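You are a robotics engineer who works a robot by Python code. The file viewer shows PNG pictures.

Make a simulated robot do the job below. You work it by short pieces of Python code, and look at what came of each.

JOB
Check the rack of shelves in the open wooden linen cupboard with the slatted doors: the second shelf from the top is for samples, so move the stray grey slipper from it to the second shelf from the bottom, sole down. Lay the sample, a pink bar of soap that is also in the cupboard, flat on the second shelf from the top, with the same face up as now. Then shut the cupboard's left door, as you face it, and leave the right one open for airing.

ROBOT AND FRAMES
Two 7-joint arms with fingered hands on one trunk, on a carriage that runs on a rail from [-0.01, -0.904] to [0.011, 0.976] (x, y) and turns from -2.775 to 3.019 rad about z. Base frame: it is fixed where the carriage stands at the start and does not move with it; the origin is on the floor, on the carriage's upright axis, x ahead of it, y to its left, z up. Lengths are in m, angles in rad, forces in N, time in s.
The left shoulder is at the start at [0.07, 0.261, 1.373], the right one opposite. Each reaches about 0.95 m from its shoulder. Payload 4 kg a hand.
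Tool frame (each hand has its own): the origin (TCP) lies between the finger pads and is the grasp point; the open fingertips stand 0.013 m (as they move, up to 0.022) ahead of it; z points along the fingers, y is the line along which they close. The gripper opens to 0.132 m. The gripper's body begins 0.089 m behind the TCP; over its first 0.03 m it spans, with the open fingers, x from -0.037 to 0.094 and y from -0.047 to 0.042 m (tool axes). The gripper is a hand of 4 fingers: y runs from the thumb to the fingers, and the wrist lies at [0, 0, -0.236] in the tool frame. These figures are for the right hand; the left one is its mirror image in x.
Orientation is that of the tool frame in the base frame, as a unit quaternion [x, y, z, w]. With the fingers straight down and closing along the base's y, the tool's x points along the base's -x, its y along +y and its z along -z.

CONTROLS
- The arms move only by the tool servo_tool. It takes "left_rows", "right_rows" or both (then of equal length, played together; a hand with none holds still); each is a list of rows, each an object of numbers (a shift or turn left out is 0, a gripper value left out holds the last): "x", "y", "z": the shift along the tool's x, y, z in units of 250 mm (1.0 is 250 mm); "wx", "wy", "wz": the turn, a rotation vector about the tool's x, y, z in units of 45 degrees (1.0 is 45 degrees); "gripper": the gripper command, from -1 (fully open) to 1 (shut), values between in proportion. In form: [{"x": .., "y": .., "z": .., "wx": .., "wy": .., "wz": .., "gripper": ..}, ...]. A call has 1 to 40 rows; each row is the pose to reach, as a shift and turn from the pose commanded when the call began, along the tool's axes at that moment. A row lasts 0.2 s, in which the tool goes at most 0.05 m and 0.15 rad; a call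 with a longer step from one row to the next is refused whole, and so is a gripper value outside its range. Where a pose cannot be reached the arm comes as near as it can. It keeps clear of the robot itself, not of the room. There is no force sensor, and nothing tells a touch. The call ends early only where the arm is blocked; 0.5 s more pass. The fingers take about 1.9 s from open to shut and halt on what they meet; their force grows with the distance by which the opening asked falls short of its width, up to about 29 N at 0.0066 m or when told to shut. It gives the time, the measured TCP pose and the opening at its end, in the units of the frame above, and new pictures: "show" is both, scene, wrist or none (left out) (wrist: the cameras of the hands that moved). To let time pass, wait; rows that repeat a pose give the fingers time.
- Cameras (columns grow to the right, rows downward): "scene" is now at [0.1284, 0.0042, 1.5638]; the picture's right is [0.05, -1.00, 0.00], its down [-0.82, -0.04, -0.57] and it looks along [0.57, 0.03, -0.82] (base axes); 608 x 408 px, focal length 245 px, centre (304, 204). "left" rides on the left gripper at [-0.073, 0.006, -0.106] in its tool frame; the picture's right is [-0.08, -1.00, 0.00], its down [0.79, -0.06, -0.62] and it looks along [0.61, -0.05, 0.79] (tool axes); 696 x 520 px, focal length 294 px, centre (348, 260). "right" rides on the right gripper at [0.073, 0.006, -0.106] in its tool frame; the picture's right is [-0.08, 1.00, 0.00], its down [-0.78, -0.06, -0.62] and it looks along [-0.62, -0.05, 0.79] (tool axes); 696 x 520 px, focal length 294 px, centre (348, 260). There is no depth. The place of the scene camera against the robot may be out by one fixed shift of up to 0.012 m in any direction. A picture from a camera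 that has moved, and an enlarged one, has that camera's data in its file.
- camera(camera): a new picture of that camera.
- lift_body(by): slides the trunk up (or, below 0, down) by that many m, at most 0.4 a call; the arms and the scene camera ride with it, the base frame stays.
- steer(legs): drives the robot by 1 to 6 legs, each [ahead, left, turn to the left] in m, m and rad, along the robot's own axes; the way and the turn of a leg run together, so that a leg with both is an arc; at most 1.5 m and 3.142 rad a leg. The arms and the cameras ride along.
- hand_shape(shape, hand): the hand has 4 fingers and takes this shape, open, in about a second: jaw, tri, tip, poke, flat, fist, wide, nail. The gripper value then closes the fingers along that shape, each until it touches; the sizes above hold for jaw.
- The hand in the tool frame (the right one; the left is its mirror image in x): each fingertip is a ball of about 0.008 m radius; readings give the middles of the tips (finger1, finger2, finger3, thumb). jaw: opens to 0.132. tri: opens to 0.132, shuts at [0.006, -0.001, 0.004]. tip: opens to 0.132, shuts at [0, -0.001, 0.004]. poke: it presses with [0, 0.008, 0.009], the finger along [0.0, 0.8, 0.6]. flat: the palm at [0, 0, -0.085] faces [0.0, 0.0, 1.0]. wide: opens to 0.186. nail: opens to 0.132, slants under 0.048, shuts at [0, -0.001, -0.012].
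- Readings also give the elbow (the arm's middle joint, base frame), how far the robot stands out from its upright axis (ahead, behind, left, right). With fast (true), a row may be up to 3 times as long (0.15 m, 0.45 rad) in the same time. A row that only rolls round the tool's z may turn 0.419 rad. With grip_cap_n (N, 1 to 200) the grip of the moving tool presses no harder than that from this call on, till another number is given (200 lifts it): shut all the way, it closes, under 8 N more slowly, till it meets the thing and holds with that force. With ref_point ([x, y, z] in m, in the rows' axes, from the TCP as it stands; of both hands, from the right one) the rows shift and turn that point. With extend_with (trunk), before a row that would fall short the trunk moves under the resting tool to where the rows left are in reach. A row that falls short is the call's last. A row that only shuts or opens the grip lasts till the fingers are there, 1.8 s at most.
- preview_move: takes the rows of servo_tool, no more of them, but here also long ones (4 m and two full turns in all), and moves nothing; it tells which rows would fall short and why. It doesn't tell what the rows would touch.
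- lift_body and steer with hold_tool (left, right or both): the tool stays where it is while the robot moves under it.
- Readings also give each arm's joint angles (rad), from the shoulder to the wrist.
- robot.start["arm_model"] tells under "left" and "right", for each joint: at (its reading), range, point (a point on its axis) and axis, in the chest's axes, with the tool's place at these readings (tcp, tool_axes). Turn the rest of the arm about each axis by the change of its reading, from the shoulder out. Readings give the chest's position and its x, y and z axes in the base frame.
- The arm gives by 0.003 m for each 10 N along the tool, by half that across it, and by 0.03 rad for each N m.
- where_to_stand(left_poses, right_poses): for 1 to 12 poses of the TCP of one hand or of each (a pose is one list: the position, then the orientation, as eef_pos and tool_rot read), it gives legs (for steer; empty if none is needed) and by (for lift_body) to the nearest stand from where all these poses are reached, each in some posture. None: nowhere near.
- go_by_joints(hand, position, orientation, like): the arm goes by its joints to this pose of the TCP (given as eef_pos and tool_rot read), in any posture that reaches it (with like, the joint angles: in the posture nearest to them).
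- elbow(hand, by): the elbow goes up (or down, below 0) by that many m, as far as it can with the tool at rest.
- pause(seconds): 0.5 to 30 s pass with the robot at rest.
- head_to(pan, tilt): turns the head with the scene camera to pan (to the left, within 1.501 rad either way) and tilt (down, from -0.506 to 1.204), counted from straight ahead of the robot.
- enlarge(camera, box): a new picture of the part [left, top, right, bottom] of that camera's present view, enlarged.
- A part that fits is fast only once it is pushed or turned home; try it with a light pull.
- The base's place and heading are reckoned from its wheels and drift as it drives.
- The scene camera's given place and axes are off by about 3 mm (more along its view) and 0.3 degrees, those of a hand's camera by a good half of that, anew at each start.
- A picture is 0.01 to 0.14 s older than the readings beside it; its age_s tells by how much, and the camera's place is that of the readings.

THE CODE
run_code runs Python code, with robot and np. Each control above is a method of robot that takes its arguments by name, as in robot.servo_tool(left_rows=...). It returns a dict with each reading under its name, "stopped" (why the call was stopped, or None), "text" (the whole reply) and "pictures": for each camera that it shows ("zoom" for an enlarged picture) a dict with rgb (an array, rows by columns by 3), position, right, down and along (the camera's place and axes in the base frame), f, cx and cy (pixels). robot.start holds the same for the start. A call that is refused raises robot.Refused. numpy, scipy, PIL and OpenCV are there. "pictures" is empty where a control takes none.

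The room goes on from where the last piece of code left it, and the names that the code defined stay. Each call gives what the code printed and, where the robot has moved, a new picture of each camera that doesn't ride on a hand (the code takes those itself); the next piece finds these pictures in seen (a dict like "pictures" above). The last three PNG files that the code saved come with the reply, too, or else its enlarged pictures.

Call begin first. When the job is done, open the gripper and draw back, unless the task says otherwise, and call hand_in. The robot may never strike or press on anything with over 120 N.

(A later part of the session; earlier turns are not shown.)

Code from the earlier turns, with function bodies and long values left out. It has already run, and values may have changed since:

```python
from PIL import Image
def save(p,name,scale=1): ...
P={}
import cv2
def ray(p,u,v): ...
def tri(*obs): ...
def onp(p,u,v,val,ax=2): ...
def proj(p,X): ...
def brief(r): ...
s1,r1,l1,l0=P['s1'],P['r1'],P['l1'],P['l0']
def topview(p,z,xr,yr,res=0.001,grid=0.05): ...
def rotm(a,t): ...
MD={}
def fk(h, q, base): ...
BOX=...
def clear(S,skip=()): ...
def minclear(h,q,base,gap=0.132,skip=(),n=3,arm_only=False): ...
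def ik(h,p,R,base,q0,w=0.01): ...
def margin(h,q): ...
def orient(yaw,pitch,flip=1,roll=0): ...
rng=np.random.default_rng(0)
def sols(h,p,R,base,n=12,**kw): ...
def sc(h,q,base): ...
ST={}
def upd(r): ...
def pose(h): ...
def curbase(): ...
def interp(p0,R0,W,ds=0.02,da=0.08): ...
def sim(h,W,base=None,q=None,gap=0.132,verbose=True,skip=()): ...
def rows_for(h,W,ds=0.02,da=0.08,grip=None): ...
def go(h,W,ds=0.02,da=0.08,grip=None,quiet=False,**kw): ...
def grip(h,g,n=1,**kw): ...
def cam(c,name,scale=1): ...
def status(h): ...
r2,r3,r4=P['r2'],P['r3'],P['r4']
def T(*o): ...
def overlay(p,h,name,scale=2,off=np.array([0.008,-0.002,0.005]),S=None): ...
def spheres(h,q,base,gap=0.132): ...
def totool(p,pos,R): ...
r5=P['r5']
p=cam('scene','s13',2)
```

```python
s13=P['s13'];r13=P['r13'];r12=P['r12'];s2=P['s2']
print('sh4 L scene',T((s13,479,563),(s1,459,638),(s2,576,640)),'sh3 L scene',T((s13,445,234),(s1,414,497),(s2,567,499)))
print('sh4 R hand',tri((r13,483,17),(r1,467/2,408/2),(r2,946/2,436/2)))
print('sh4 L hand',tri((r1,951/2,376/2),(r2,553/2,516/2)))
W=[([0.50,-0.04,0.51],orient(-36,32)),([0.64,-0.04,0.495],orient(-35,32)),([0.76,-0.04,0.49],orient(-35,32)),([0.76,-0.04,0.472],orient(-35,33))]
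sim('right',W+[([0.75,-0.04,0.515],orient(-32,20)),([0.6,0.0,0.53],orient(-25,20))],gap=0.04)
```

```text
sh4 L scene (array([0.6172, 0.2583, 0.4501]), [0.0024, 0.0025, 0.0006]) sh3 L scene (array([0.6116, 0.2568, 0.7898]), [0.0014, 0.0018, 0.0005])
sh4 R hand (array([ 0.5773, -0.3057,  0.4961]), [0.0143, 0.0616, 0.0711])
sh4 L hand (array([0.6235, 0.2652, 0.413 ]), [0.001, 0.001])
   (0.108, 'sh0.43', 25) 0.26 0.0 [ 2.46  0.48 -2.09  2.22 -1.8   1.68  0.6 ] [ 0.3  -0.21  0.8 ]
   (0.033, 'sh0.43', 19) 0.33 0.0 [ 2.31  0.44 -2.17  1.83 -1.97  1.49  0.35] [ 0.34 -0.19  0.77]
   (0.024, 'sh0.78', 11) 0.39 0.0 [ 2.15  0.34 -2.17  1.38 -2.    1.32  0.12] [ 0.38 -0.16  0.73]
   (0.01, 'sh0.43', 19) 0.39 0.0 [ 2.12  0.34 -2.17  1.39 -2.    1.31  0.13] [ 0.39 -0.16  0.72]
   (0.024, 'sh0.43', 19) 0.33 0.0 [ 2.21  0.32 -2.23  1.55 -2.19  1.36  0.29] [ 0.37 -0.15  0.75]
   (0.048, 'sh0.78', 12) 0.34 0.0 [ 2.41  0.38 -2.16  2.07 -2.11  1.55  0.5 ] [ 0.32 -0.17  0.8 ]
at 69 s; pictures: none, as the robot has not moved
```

```python
def warp(p,z,xr,yr,res=0.001,mask=None):
    xs=np.arange(xr[1],xr[0],-res);ys=np.arange(yr[1],yr[0],-res)
    X,Y=np.meshgrid(xs,ys,indexing='ij')
    D=np.stack([X,Y,np.full_like(X,z)],-1)-p['position']
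    zz=D@p['along'];u=(p['cx']+p['f']*(D@p['right'])/zz-0.5).astype(np.float32);v=(p['cy']+p['f']*(D@p['down'])/zz-0.5).astype(np.float32)
    g=cv2.cvtColor(np.ascontiguousarray(p['rgb']).astype(np.uint8),cv2.COLOR_RGB2GRAY).astype(np.float32)
    m=np.ones(g.shape,np.float32) if mask is None else mask.astype(np.float32)
    return cv2.remap(g,u,v,cv2.INTER_LINEAR),cv2.remap(m,u,v,cv2.INTER_LINEAR)>0.99
def sweep(pa,pb,zs,xr,yr,mask=None,maskb=None):
    out=[]
    for z in zs:
        a,ma=warp(pa,z,xr,yr,mask=mask);b,mb=warp(pb,z,xr,yr,mask=mask if maskb is None else maskb)
        m=cv2.erode((ma&mb).astype(np.uint8),np.ones((21,21)))>0
        hp=lambda i:cv2.GaussianBlur(i,(0,0),1.2)-cv2.GaussianBlur(i,(0,0),5)
        a,b=hp(a)[m],hp(b)[m]
        out.append((round(float(np.corrcoef(a,b)[0,1]),3) if m.sum()>200 else 0,round(float(z),4),int(m.sum())))
    return sorted(out)[::-1][:4]
r=go('right',[([0.52,-0.04,0.53],orient(-36,32)),([0.60,-0.04,0.52],orient(-35,32))],ds=0.015,da=0.03)
r14=cam('right','r14',1)
M=np.ones((520,696),bool);M[200:,110:]=0;M[:,275:440]=0;M[150:,440:]=0
print('sh4',sweep(r13,r14,np.arange(0.41,0.47,0.001),(0.63,0.92),(-0.38,0.23),M))
M0=np.ones((520,696),bool);M0[210:,100:260]=0;M0[140:,450:]=0;M0[420:]=0
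print('sh3',sweep(r2,r12,np.arange(0.76,0.81,0.001),(0.62,0.69),(-0.1,0.08),M0,M))
print('sh2',sweep(r3,r4,np.arange(1.10,1.15,0.001),(0.62,0.92),(-0.18,-0.1),M0),sweep(r4,r5,np.arange(1.10,1.15,0.001),(0.86,0.94),(0.1,0.24),M0))
```

```text
{"right joints allow a turn about the tool's z of": [2.793, -3.491]}
right t 71.4 stopped None p [ 0.6016 -0.0398  0.519 ] yaw/pitch [-34.9  32. ] y [-0.57 -0.82 -0.  ] gap 0.0346 q [2.381, 0.476, -2.136, 1.937, -1.913, 1.552, 0.368] elbow [0.3236, -0.205, 0.7845] chest [0.203 0.    0.545] [(0.064, 'sh0.43', 19), (0.086, 'sh0.78', 12), (0.156, 'doorR', 5)]
sh4 [(0.906, 0.431, 46134), (0.899, 0.432, 46058), (0.893, 0.43, 46159), (0.878, 0.433, 46035)]
sh3 [(0.949, 0.779, 9866), (0.927, 0.778, 9774), (0.877, 0.78, 9945), (0.818, 0.777, 9693)]
sh2 [(0.779, 1.116, 4535), (0.77, 1.115, 4512), (0.766, 1.117, 4576), (0.752, 1.118, 4622)] [(0.968, 1.133, 619), (0.967, 1.134, 681), (0.957, 1.132, 562), (0.948, 1.135, 729)]
at 71 s; pictures: scene, r14.png
```

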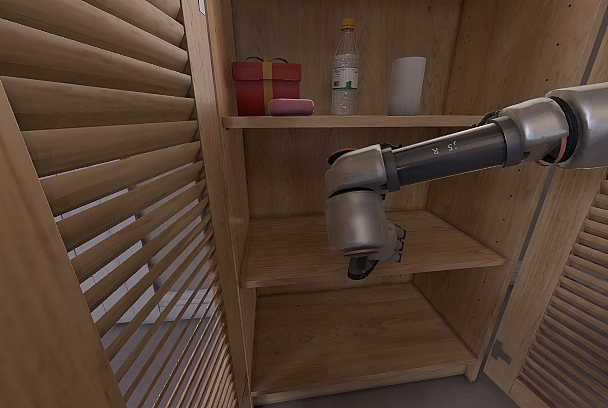

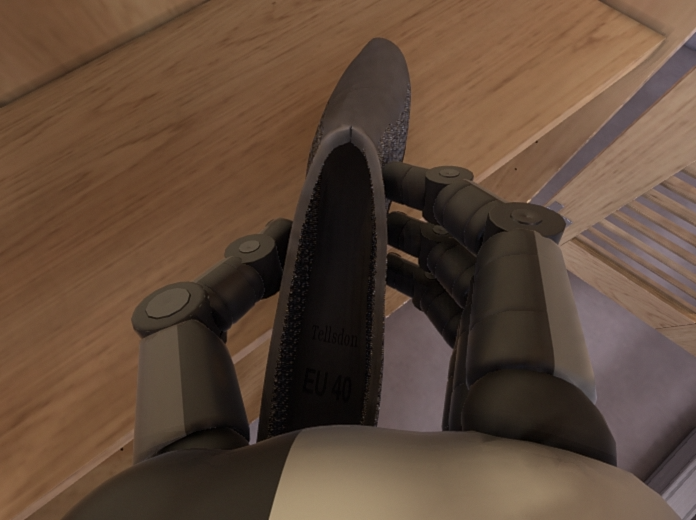

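```python
W=[([0.67,-0.04,0.503],orient(-35,31)),([0.75,-0.04,0.497],orient(-35,31))]
sim('right',W,gap=0.04)
r=go('right',W,ds=0.012,da=0.03)
r15=cam('right','r15',1)
print('sh4',sweep(r15,r14,np.arange(0.41,0.47,0.001),(0.63,0.93),(-0.38,0.23),M))
z=robot.enlarge(camera='scene',box=[270,180,420,280]);save(z['pictures']['zoom'],'zw.png',2)
```

```text
(0.041, 'sh0.43', 19) 0.4 0.0 [ 2.28  0.42 -2.17  1.73 -1.99  1.46  0.29] [ 0.35 -0.19  0.76]
   (0.022, 'sh0.78', 11) 0.4 0.0 [ 2.17  0.35 -2.17  1.43 -2.01  1.35  0.14] [ 0.38 -0.16  0.73]
{"right joints allow a turn about the tool's z of": [3.316, -3.142]}
right t 74.4 stopped None p [ 0.7501 -0.0386  0.4982] yaw/pitch [-34.8  30.8] y [-0.57 -0.82  0.  ] gap 0.0349 q [2.164, 0.349, -2.159, 1.436, -2.018, 1.354, 0.138] elbow [0.384, -0.162, 0.7321] chest [0.203 0.    0.547] [(0.021, 'sh0.78', 11), (0.037, 'sh0.43', 19), (0.09, 'gift', 12)]
sh4 [(0.801, 0.434, 13904), (0.787, 0.435, 13856), (0.725, 0.433, 13983), (0.684, 0.436, 13824)]
at 74 s; pictures: scene, r15.png, zw.png
```

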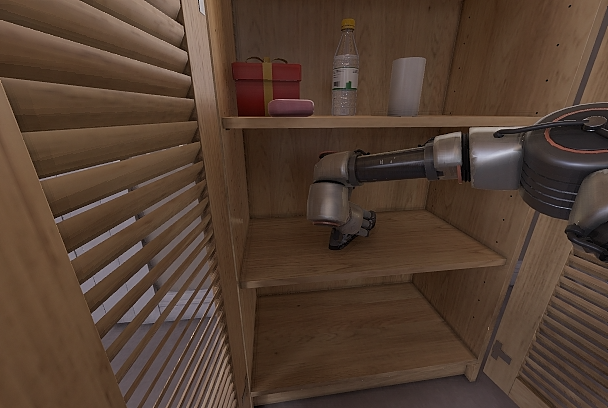

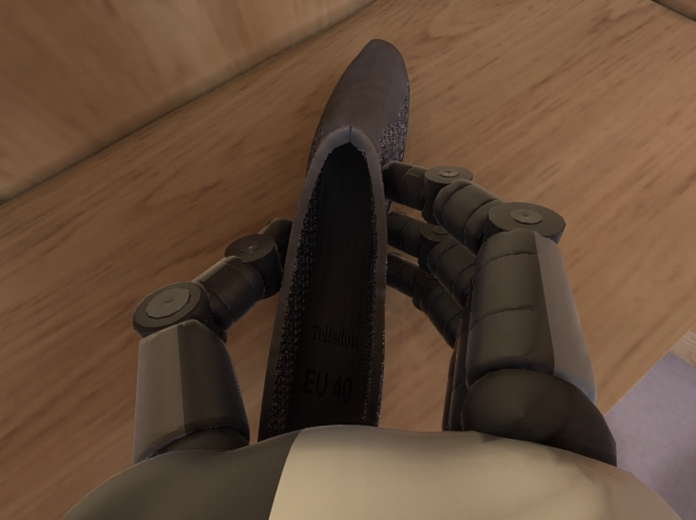

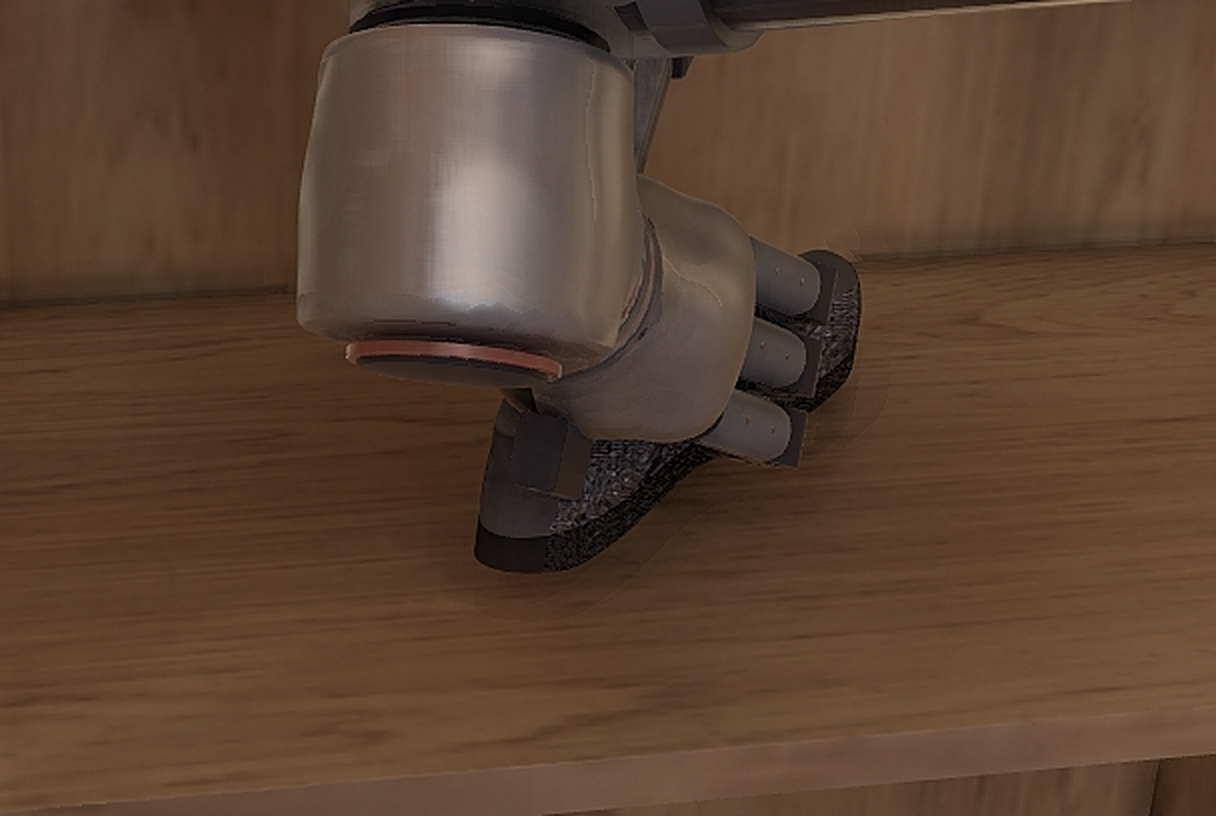

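```python
ims=[];hs=[]
for zz in(0.485,0.479):
    r=go('right',[([0.752,-0.04,zz],orient(-35,31.5))],ds=0.004,da=0.03)
    z=robot.enlarge(camera='scene',box=[305,200,407,268]);ims.append(z['pictures']['zoom']['rgb'])
    hs.append(robot.camera(camera='right')['pictures']['right']['rgb'])
Image.fromarray(np.clip(np.hstack(ims)*1.6,0,255).astype(np.uint8)).save('t.png');Image.fromarray(np.hstack(hs)).save('t2.png')
```

```text
{"right joints allow a turn about the tool's z of": [3.316, -3.142]}
right t 75.5 stopped None p [ 0.7505 -0.0392  0.487 ] yaw/pitch [-35.1  31.1] y [-0.58 -0.82 -0.  ] gap 0.0349 q [2.145, 0.346, -2.162, 1.436, -2.026, 1.354, 0.161] elbow [0.3866, -0.1588, 0.7275] chest [0.204 0.    0.547] [(0.024, 'sh0.43', 19), (0.03, 'sh0.78', 11), (0.096, 'gift', 12)]
{"right joints allow a turn about the tool's z of": [3.316, -3.142]}
right t 76.4 stopped None p [ 0.7508 -0.0401  0.4836] yaw/pitch [-34.7  31.5] y [-0.57 -0.82 -0.01] gap 0.0353 q [2.138, 0.354, -2.161, 1.436, -2.032, 1.344, 0.162] elbow [0.3849, -0.1588, 0.7261] chest [0.203 0.    0.546] [(0.02, 'sh0.43', 19), (0.033, 'sh0.78', 11), (0.098, 'gift', 12)]
at 76 s; pictures: scene, t.png, t2.png
```

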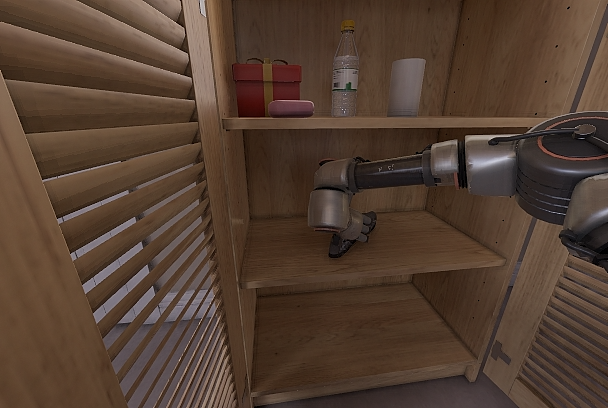

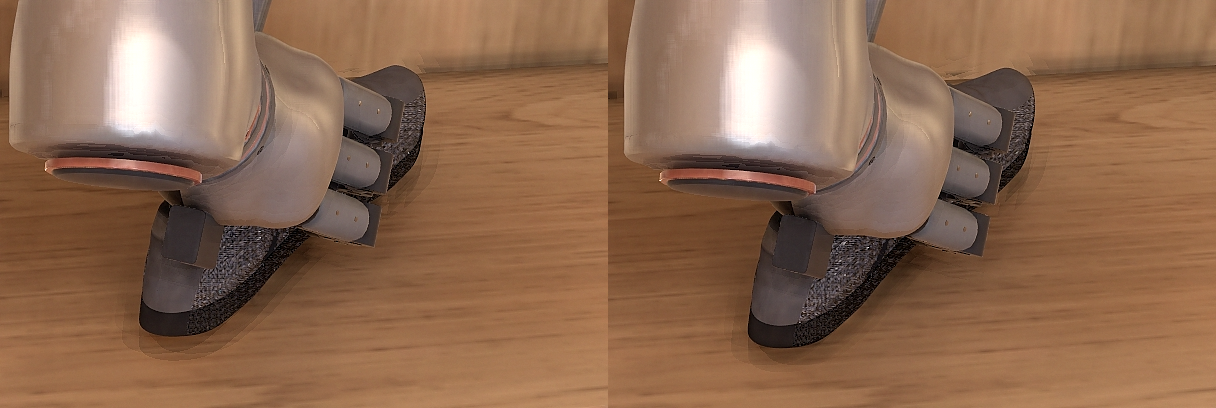

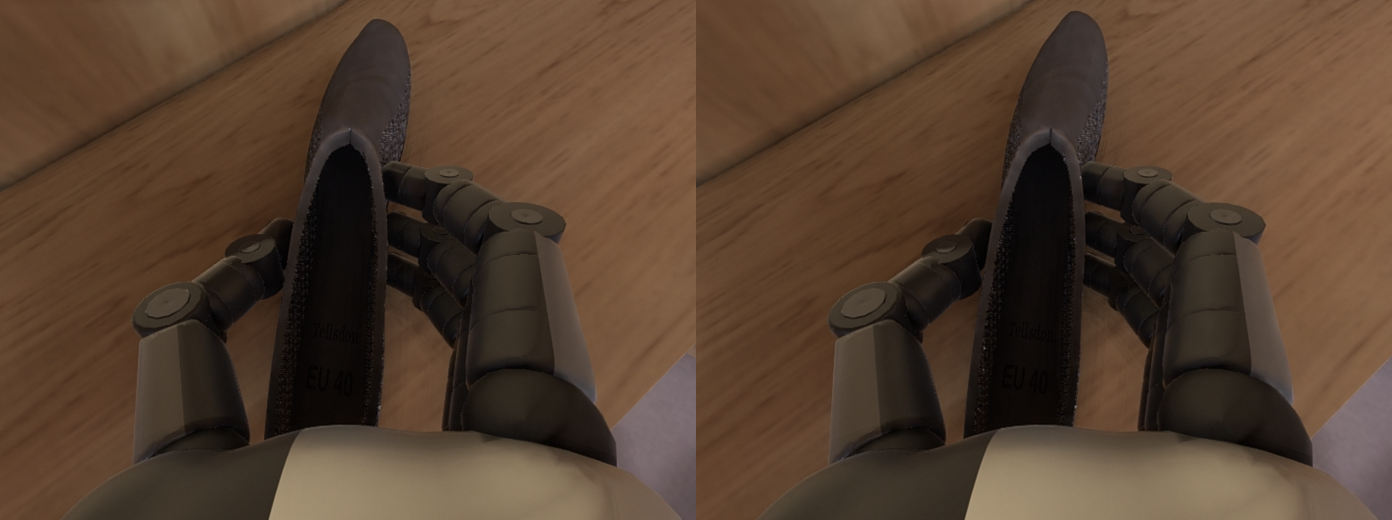

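```python
rows=[{'gripper':g} for g in np.linspace(0.4,-1,12)]+[{'gripper':-1}]*2
r=upd(robot.servo_tool(right_rows=rows));status('right')
r=upd(robot.pause(seconds=1.5))
cam('right','r16',1)
z=robot.enlarge(camera='scene',box=[290,190,422,278]);save(z['pictures']['zoom'],'zw.png',2)
```

```text
right t 82.4 stopped None p [ 0.7522 -0.041   0.4764] yaw/pitch [-34.7  32.1] y [-0.57 -0.82 -0.  ] gap 0.1319 q [2.129, 0.356, -2.162, 1.431, -2.026, 1.337, 0.152] elbow [0.3847, -0.1625, 0.721] chest [0.204 0.    0.546] [(0.014, 'sh0.43', 19), (0.037, 'sh0.78', 11), (0.101, 'gift', 12)]
at 84 s; pictures: scene, r16.png, zw.png
```

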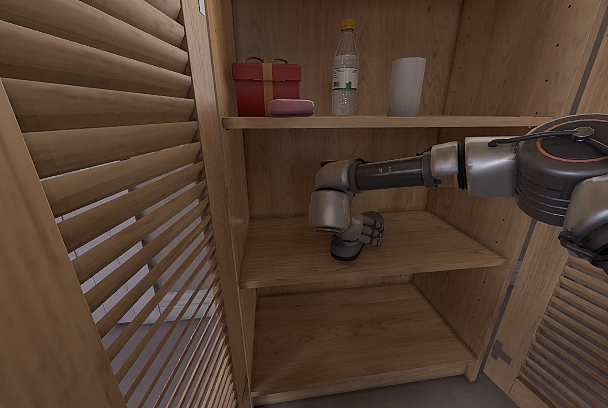

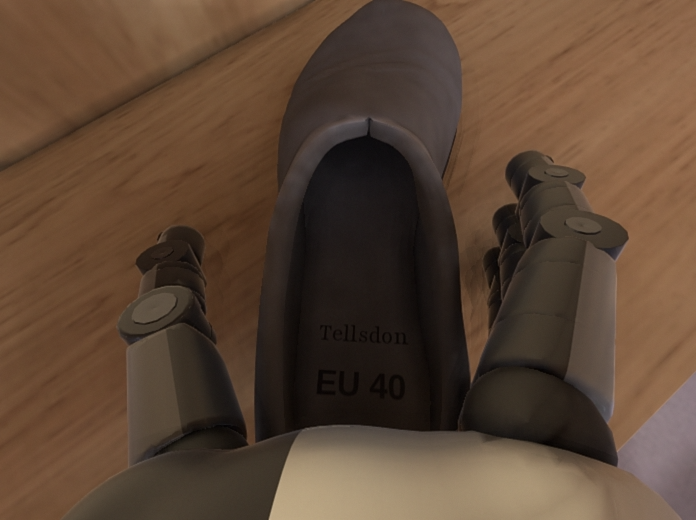

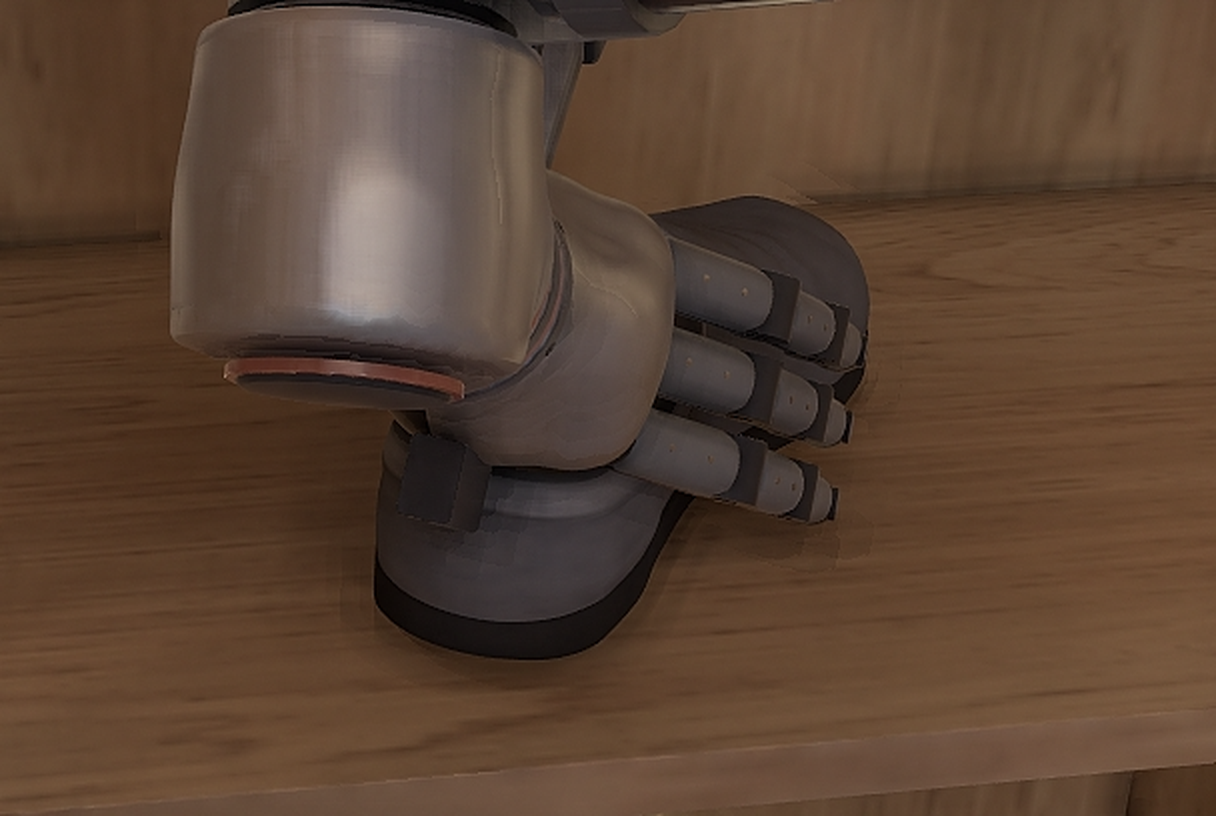

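```python
W=[([0.749,-0.039,0.496],orient(-35,30)),([0.71,-0.012,0.522],orient(-35,25)),([0.63,0.02,0.56],orient(-30,25)),([0.53,0.0,0.58],orient(-25,30))]
sim('right',W)
r=go('right',W,ds=0.012,da=0.04)
cam('right','r17',1)
z=robot.enlarge(camera='scene',box=[250,85,352,153]);P['zs1']=z['pictures']['zoom'];save(z['pictures']['zoom'],'zw.png',2)
```

```text
(0.024, 'sh0.43', 19) 0.4 0.0 [ 2.16  0.35 -2.16  1.45 -2.04  1.36  0.16] [ 0.38 -0.16  0.73]
   (0.025, 'sh0.78', 12) 0.4 0.0 [ 2.24  0.31 -2.16  1.59 -2.06  1.47  0.28] [ 0.37 -0.14  0.76]
   (0.032, 'sh0.78', 12) 0.42 0.0 [ 2.38  0.34 -2.08  1.83 -1.97  1.56  0.33] [ 0.33 -0.15  0.8 ]
   (0.069, 'sh0.78', 18) 0.39 0.0 [ 2.54  0.52 -2.    2.12 -1.81  1.59  0.32] [ 0.28 -0.22  0.82]
{"right joints allow a turn about the tool's z of": [2.793, -3.316]}
right t 89.2 stopped None p [0.5302 0.0002 0.5811] yaw/pitch [-25.4  30.1] y [-0.43 -0.91  0.01] gap 0.1319 q [2.543, 0.504, -2.007, 2.115, -1.805, 1.581, 0.314] elbow [0.2725, -0.215, 0.8198] chest [0.204 0.    0.546] [(0.118, 'sh0.78', 18), (0.145, 'sh0.43', 25), (0.153, 'doorL', 12)]
at 89 s; pictures: scene, r17.png, zw.png
```

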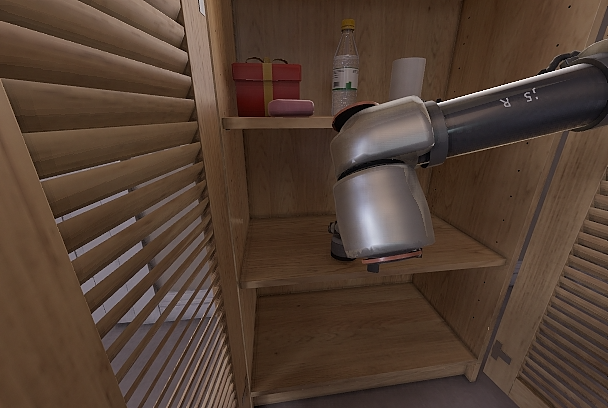

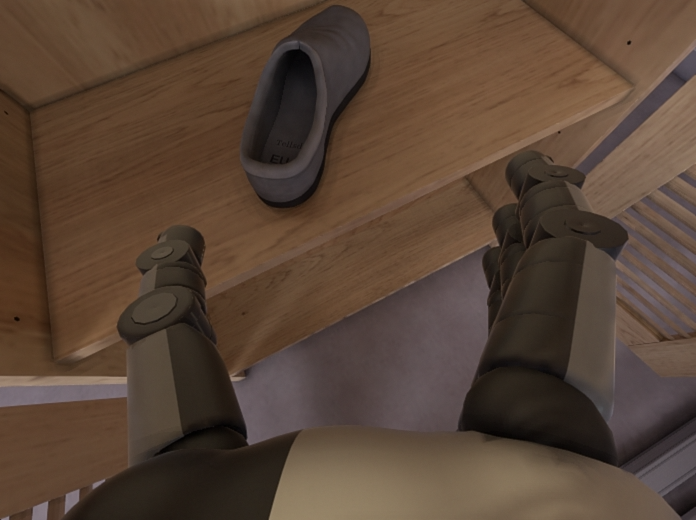

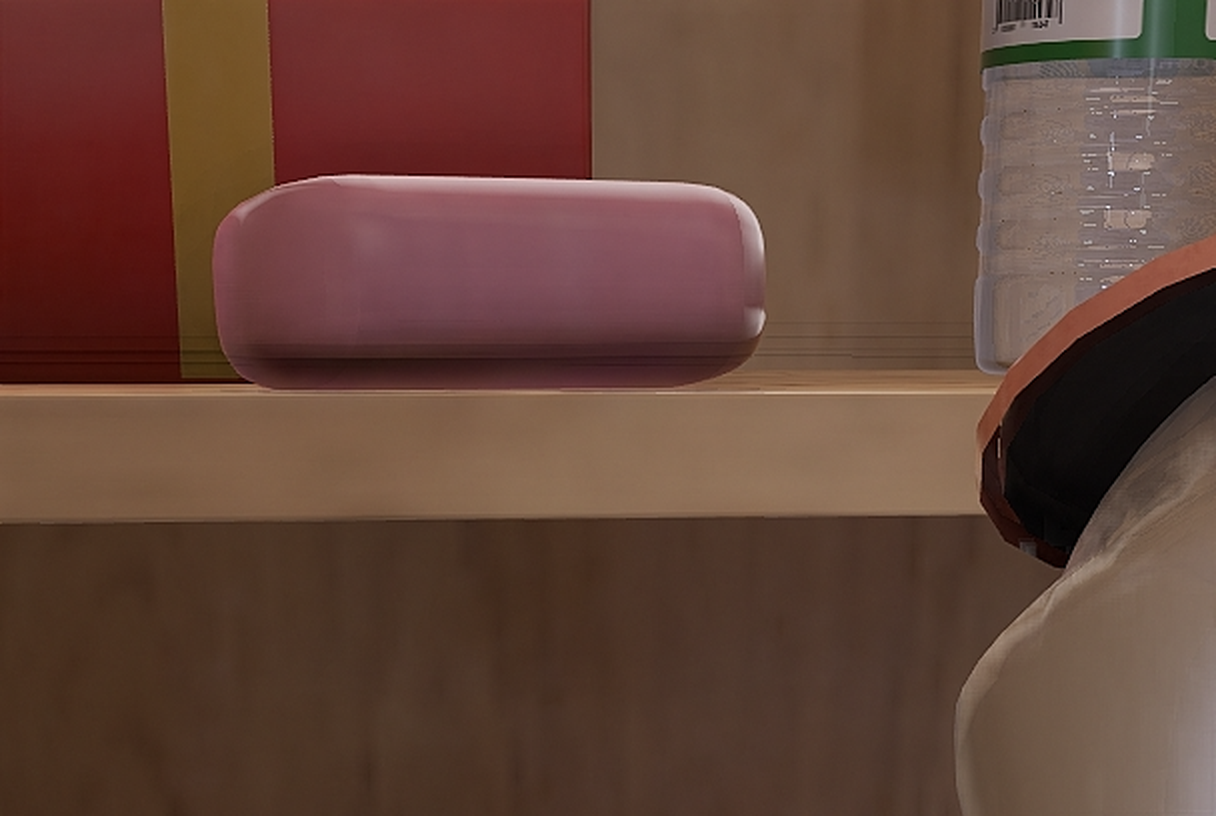

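```python
r=go('right',[([0.52,0.04,0.56],orient(0,42))])
r=upd(robot.lift_body(by=0.38));status('right')
for k in list(BOX):
    if k.startswith('sh'):del BOX[k]
for z in(0.098,0.437,0.779,1.121,1.462,1.808):BOX['sh%.2f'%z]=([0.609,-0.41,z-0.019],[0.96,0.26,z],0)
BOX['gift']=([0.716,0.108,0.78],[0.87,0.25,0.885],0)
W=[([0.58,0.12,0.87],orient(17,50)),([0.645,0.138,0.84],orient(17,62)),([0.655,0.14,0.801],orient(17,75))]
sim('right',W,skip=('sh0.78',))
r18=cam('right','r18',2)
```

```text
{"right joints allow a turn about the tool's z of": [3.142, -2.793]}
right t 91.0 stopped None p [0.5191 0.0424 0.5595] yaw/pitch [ 0.4 41.7] y [ 0.01 -1.   -0.  ] gap 0.1319 q [2.482, 0.702, -1.927, 2.145, -1.7, 1.278, -0.119] elbow [0.2682, -0.2751, 0.7781] chest [0.204 0.    0.546] [(0.091, 'doorR', 5), (0.112, 'sh0.78', 18), (0.138, 'sh0.43', 19)]
right t 96.2 stopped None p [0.5195 0.0417 0.938 ] yaw/pitch [ 0.1 41.7] y [ 0. -1. -0.] gap 0.1319 q [2.48, 0.702, -1.925, 2.143, -1.7, 1.279, -0.119] elbow [0.2673, -0.2774, 1.1584] chest [0.203 0.    0.925] [(0.091, 'doorR', 5), (0.099, 'sh1.12', 18), (0.14, 'wallL', 25)]
   (0.056, 'wallL', 25) 0.4 0.0 [ 2.23  0.57 -1.93  1.91 -1.66  1.04 -0.46] [ 0.34 -0.23  1.12]
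   (-0.02, 'sh1.12', 12) 0.63 0.0 [ 2.08  0.43 -1.94  1.52 -1.44  1.11 -0.79] [ 0.38 -0.19  1.09]
   (-0.01, 'sh1.12', 12) 0.62 0.0 [ 1.98  0.33 -1.94  1.29 -1.28  1.25 -0.98] [ 0.41 -0.15  1.06]
at 96 s; pictures: scene, r18.png
```

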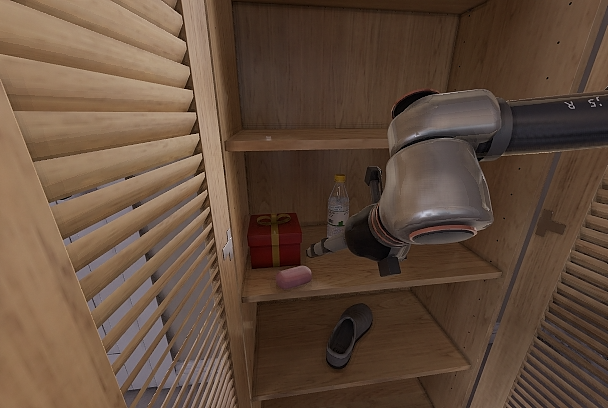

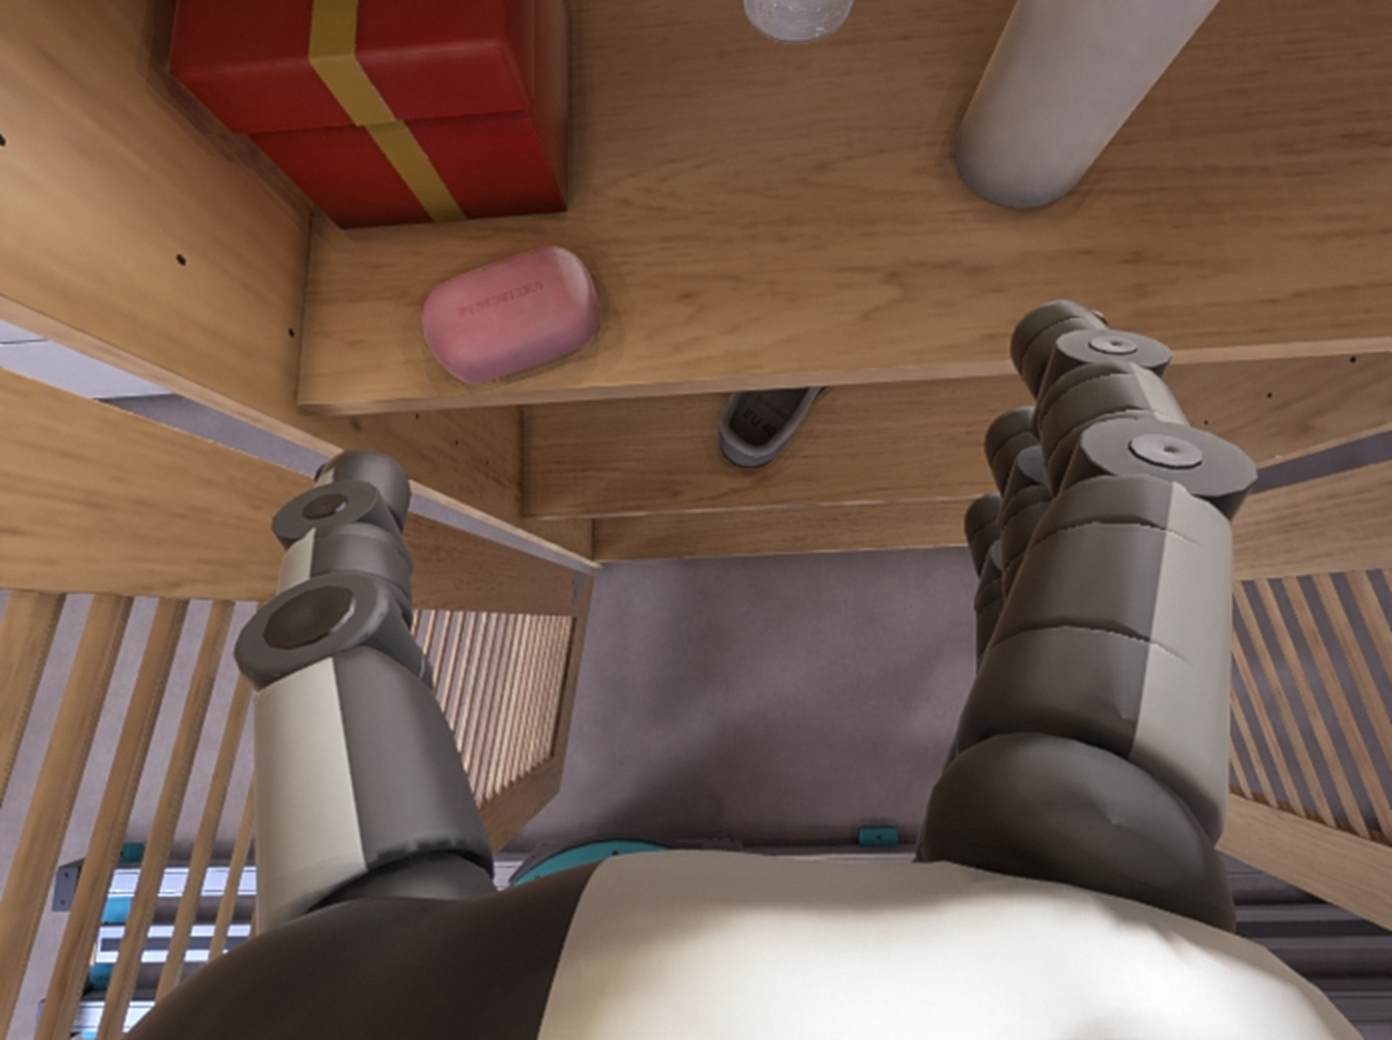

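```python
z=robot.enlarge(camera='right',box=[180,100,340,220]);P['zs2']=z['pictures']['zoom']
a=[topview(P[k],z,(0.58,0.78),(0.04,0.28),0.0004,0.02) for k,z in [('zs0',0.795),('zs2',0.795),('zs0',0.81),('zs2',0.81)]]
Image.fromarray(np.vstack([np.hstack(a[:2]),np.hstack(a[2:])])).save('t2.png')
print(sweep(P['zs0'],P['zs2'],np.arange(0.79,0.83,0.001),(0.64,0.685),(0.105,0.175)))
for pitch in(75,65):
  for base in[(0.204,0,0.925),(0.204,0,0.8),(0.204,0,1.05),(0.1,0,0.925)]:
    out=[]
    for i in range(60):
        m=MD['right'];q,e=ik('right',np.array([0.657,0.14,0.801]),orient(17,pitch),base,rng.uniform(m['rng'][:,0],m['rng'][:,1])*0.8)
        if e<1e-3:
            c=minclear('right',q,base,arm_only=True,skip=('gift',))[0];out.append((min(c[0],margin('right',q)*0.15),c,round(margin('right',q),2),q.round(2),fk('right',q,base)[2][3].round(2)))
    out.sort(key=lambda o:-o[0])
    print(pitch,base)
    for sg in(1,-1):
        for o in [o for o in out if o[3][5]*sg>0][:2]:print('   ',*o[1:])
```

```text
[(0.929, 0.797, 3220), (0.926, 0.798, 3220), (0.921, 0.799, 3220), (0.918, 0.796, 3220)]
75 (0.204, 0, 0.925)
    (0.015, 'sh1.12', 12) 0.13 [ 1.4   0.26 -0.91  1.3  -2.1   1.88 -1.05] [ 0.44 -0.13  0.88]
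    (0.015, 'sh1.12', 12) 0.12 [ 1.39  0.25 -0.9   1.3  -2.1   1.88 -1.05] [ 0.44 -0.13  0.88]
    (0.024, 'sh1.12', 14) 0.37 [ 1.61  0.38 -1.37  1.69  1.41 -1.64  2.57] [ 0.43 -0.17  0.95]
    (0.024, 'sh1.12', 14) 0.27 [ 2.29  0.17 -2.29  1.67  2.11 -0.89  2.42] [ 0.36 -0.1   1.15]
75 (0.204, 0, 0.8)
    (0.018, 'sh1.12', 11) 0.22 [ 2.34  0.18 -2.35  1.16 -0.73  1.22 -1.24] [ 0.35 -0.1   1.04]
    (0.017, 'sh1.12', 12) 0.43 [ 2.25  0.24 -2.14  1.13 -0.94  1.32 -1.16] [ 0.37 -0.12  1.02]
    (0.025, 'sh1.12', 14) 0.59 [ 2.21  0.29 -1.87  1.51  1.99 -1.36  2.41] [ 0.37 -0.14  1.01]
    (0.025, 'sh1.12', 14) 0.49 [ 2.34  0.22 -2.08  1.49  2.17 -1.22  2.32] [ 0.35 -0.11  1.05]
75 (0.204, 0, 1.05)
    (0.016, 'sh1.12', 12) 0.25 [ 1.15  0.27 -0.88  1.36 -2.27  1.76 -1.08] [ 0.41 -0.13  0.92]
    (0.019, 'sh1.12', 12) 0.1 [ 1.01  0.16 -0.61  1.4  -2.52  1.9  -1.22] [ 0.4  -0.1   0.87]
    (0.024, 'sh1.12', 14) 0.32 [ 1.97  0.27 -2.19  1.74  1.64 -0.9   2.68] [ 0.42 -0.13  1.17]
    (0.024, 'sh1.12', 14) 0.26 [ 1.16  0.31 -1.13  1.7   0.99 -1.75  2.47] [ 0.41 -0.14  0.92]
75 (0.1, 0, 0.925)
    (0.015, 'sh1.12', 12) 0.13 [ 1.41 -0.   -0.86  1.1  -2.25  1.87 -1.03] [ 0.44 -0.14  0.89]
    (0.013, 'sh1.12', 12) 0.45 [ 1.7   0.1  -1.44  1.06 -1.69  1.55 -0.91] [ 0.44 -0.17  0.98]
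    (0.024, 'sh1.12', 14) 0.24 [ 1.51  0.08 -1.23  1.48  1.24 -1.77  2.58] [ 0.44 -0.16  0.91]
    (0.024, 'sh1.12', 14) 0.34 [ 1.6   0.11 -1.35  1.49  1.35 -1.66  2.61] [ 0.44 -0.17  0.94]
65 (0.204, 0, 0.925)
    (0.021, 'sh1.12', 12) 0.23 [ 1.35  0.33 -0.91  1.49 -2.15  1.77 -0.98] [ 0.43 -0.15  0.86]
    (0.018, 'sh1.12', 12) 0.48 [ 1.59  0.42 -1.3   1.46 -1.87  1.52 -0.86] [ 0.42 -0.18  0.94]
    (0.049, 'sh1.12', 14) 0.34 [ 1.6   0.46 -1.42  1.86  1.25 -1.52  2.66] [ 0.42 -0.19  0.94]
    (0.049, 'sh1.12', 14) 0.3 [ 1.76  0.47 -1.61  1.87  1.35 -1.37  2.71] [ 0.41 -0.2   0.99]
65 (0.204, 0, 0.8)
    (0.023, 'sh1.12', 12) 0.42 [ 2.3   0.32 -2.14  1.32 -1.05  1.12 -1.04] [ 0.35 -0.15  1.03]
    (0.022, 'sh1.12', 12) 0.14 [ 1.61  0.29 -0.92  1.31 -2.01  1.86 -1.01] [ 0.44 -0.14  0.83]
    (0.049, 'sh1.12', 14) 0.42 [ 2.11  0.41 -1.73  1.72  1.7  -1.33  2.59] [ 0.38 -0.18  0.98]
    (0.049, 'sh1.12', 14) 0.43 [ 2.21  0.39 -1.86  1.72  1.79 -1.22  2.57] [ 0.36 -0.17  1.01]
65 (0.204, 0, 1.05)
    (0.028, 'sh1.12', 12) 0.19 [ 0.91  0.2  -0.58  1.58 -2.6   1.81 -1.21] [ 0.38 -0.11  0.84]
    (0.02, 'sh1.12', 12) 0.44 [ 1.19  0.39 -1.03  1.52 -2.23  1.56 -0.94] [ 0.41 -0.17  0.93]
    (0.049, 'sh1.12', 14) 0.34 [ 1.31  0.46 -1.42  1.86  0.97 -1.46  2.66] [ 0.41 -0.19  0.97]
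    (0.049, 'sh1.12', 14) 0.39 [ 1.13  0.39 -1.2   1.85  0.85 -1.62  2.54] [ 0.4  -0.17  0.91]
65 (0.1, 0, 0.925)
    (0.022, 'sh1.12', 12) 0.14 [ 1.29  0.02 -0.76  1.33 -2.44  1.87 -1.01] [ 0.44 -0.15  0.84]
    (0.02, 'sh1.12', 12) 0.21 [ 1.35  0.06 -0.87  1.31 -2.32  1.8  -0.95] [ 0.44 -0.16  0.86]
    (0.049, 'sh1.12', 14) 0.25 [ 1.4   0.12 -1.18  1.65  1.02 -1.75  2.63] [ 0.44 -0.18  0.87]
    (0.049, 'sh1.12', 14) 0.22 [ 1.37  0.1  -1.14  1.65  0.98 -1.79  2.6 ] [ 0.44 -0.17  0.86]
at 96 s; pictures: t2.png
```

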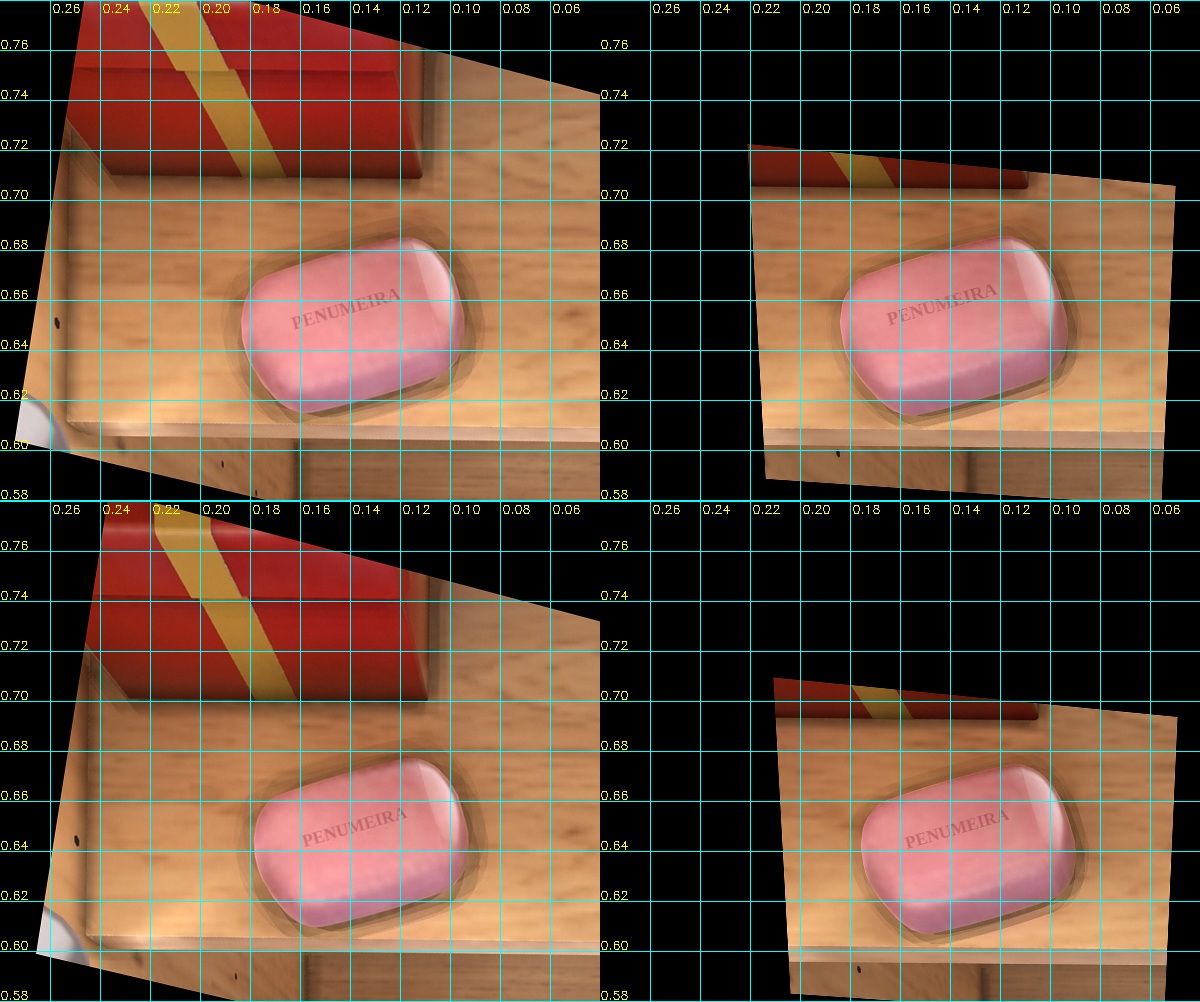

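```python
r=upd(robot.hand_shape(shape='tri',hand='right'));print(r['right_fingertips'],r['right_finger_gap'])
r=grip('right',-0.3,n=1)
cam('right','r19',1)
r=grip('right',-1,n=1)
q0=np.array(ST['right_joint angles'])
for zc in(0.72,0.78,0.85):
  for pitch in(60,66,72):
    base=(0.204,0,zc);q=q0.copy()
    for zz in np.linspace(0.925,zc,8):q,e=ik('right',*pose('right'),(0.204,0,zz),q)
    L=sim('right',[([0.56,0.11,0.83],orient(17,50)),([0.648,0.138,0.801],orient(17,pitch))],base,q,skip=('sh0.78',),verbose=False)
    print(zc,pitch,*L[-1])
```

```text
[[0.023, 0.0739, 0.0047], [-0.0001, 0.0738, 0.0049], [-0.0225, 0.0952, -0.0074], [0.0, -0.0759, 0.0043]] 0.1319
right t 99.0 stopped None p [0.5203 0.0437 0.9396] yaw/pitch [ 0.1 41.7] y [ 0. -1. -0.] gap 0.0861 q [2.48, 0.702, -1.925, 2.143, -1.698, 1.279, -0.12] elbow [0.2673, -0.2774, 1.1584] chest [0.203 0.    0.925] [(0.091, 'doorR', 5), (0.098, 'sh1.12', 18), (0.161, 'wallL', 25)]
[[0.0234, 0.051, 0.0057], [-0.0001, 0.0508, 0.0045], [-0.0232, 0.0984, -0.0093], [-0.0004, -0.0527, 0.0042]]
right t 100.1 stopped None p [0.5203 0.0438 0.9396] yaw/pitch [ 0.1 41.7] y [ 0. -1. -0.] gap 0.132 q [2.48, 0.702, -1.925, 2.143, -1.698, 1.279, -0.12] elbow [0.2673, -0.2774, 1.1584] chest [0.203 0.    0.925] [(0.091, 'doorR', 5), (0.098, 'sh1.12', 18), (0.14, 'wallL', 25)]
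[[0.0227, 0.075, 0.0058], [-0.0003, 0.0737, 0.0058], [-0.0225, 0.1031, -0.0114], [-0.0004, -0.0763, 0.0033]]
0.72 60 (0.029, 'sh1.12', 12) 0.59 0.0 [ 2.25  0.38 -1.82  1.27 -1.26  1.33 -0.99] [ 0.35 -0.17  0.94]
0.72 66 (0.022, 'sh1.12', 12) 0.57 0.0 [ 2.24  0.33 -1.83  1.15 -1.19  1.43 -1.07] [ 0.36 -0.15  0.94]
0.72 72 (0.015, 'sh1.12', 12) 0.47 0.0 [ 2.22  0.27 -1.84  1.03 -1.13  1.54 -1.14] [ 0.37 -0.13  0.93]
0.78 60 (0.026, 'sh1.12', 12) 0.64 0.0 [ 2.2   0.42 -1.86  1.4  -1.33  1.24 -0.91] [ 0.36 -0.18  0.98]
0.78 66 (0.019, 'sh1.12', 12) 0.64 0.0 [ 2.18  0.37 -1.86  1.29 -1.25  1.33 -0.99] [ 0.37 -0.16  0.98]
0.78 72 (0.013, 'sh1.12', 12) 0.58 0.0 [ 2.16  0.32 -1.87  1.17 -1.17  1.43 -1.06] [ 0.38 -0.14  0.97]
0.85 60 (0.023, 'sh1.12', 12) 0.66 0.0 [ 2.12  0.44 -1.91  1.5  -1.42  1.13 -0.81] [ 0.38 -0.19  1.03]
0.85 66 (0.016, 'sh1.12', 12) 0.66 0.0 [ 2.11  0.4  -1.9   1.4  -1.32  1.22 -0.9 ] [ 0.38 -0.17  1.02]
0.85 72 (0.011, 'sh1.12', 12) 0.66 0.0 [ 2.09  0.35 -1.91  1.29 -1.24  1.31 -0.99] [ 0.39 -0.16  1.02]
at 100 s; pictures: scene, r19.png
```

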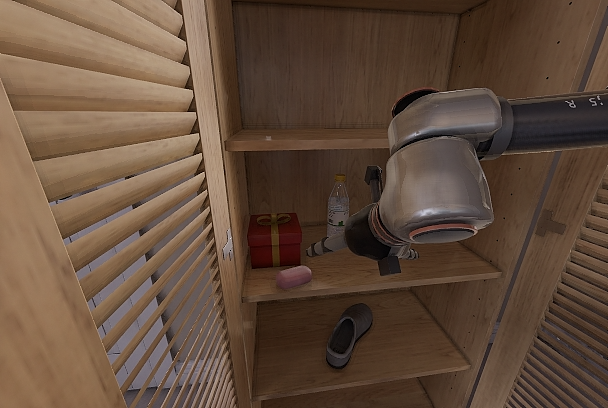

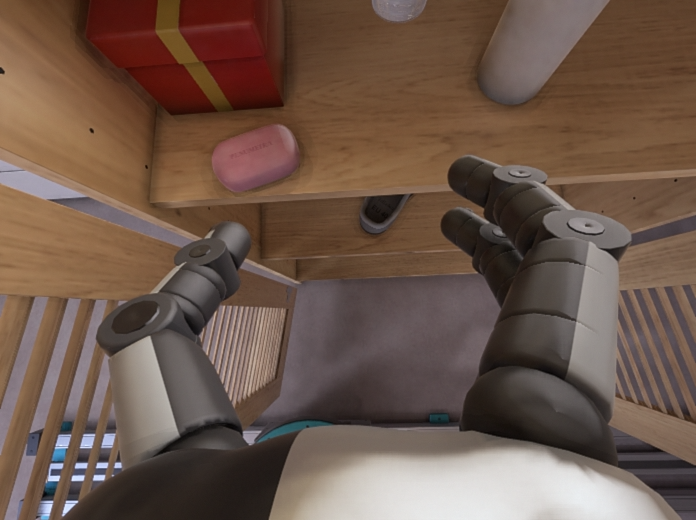

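```python
r=upd(robot.lift_body(by=-0.145));status('right')
W=[([0.53,0.08,0.85],orient(12,45)),([0.60,0.124,0.845],orient(17,48))]
sim('right',W)
r=go('right',W,ds=0.015,da=0.05)
r20=cam('right','r20',2)
```

```text
right t 102.5 stopped None p [0.5198 0.0419 0.7956] yaw/pitch [ 0.3 41.7] y [ 0. -1. -0.] gap 0.132 q [2.482, 0.702, -1.929, 2.143, -1.698, 1.278, -0.119] elbow [0.2704, -0.2762, 1.0162] chest [0.204 0.    0.781] [(0.067, 'sh0.78', 22), (0.091, 'doorR', 5), (0.139, 'wallL', 25)]
   (0.067, 'sh0.78', 22) 0.41 0.0 [ 2.47  0.7  -1.84  1.96 -1.5   1.22 -0.49] [ 0.27 -0.27  1.02]
   (0.038, 'sh0.78', 19) 0.52 0.0 [ 2.34  0.55 -1.84  1.69 -1.46  1.15 -0.7 ] [ 0.32 -0.23  1.01]
{"right joints allow a turn about the tool's z of": [3.665, -2.269]}
right t 105.1 stopped None p [0.6011 0.1231 0.846 ] yaw/pitch [17.2 47.9] y [ 0.29 -0.96 -0.  ] gap 0.132 q [2.33, 0.557, -1.829, 1.684, -1.464, 1.157, -0.702] elbow [0.3222, -0.2299, 1.0034] chest [0.204 0.    0.781] [(0.039, 'sh0.78', 19), (0.046, 'wallL', 25), (0.062, 'sh1.12', 12)]
at 105 s; pictures: scene, r20.png
```

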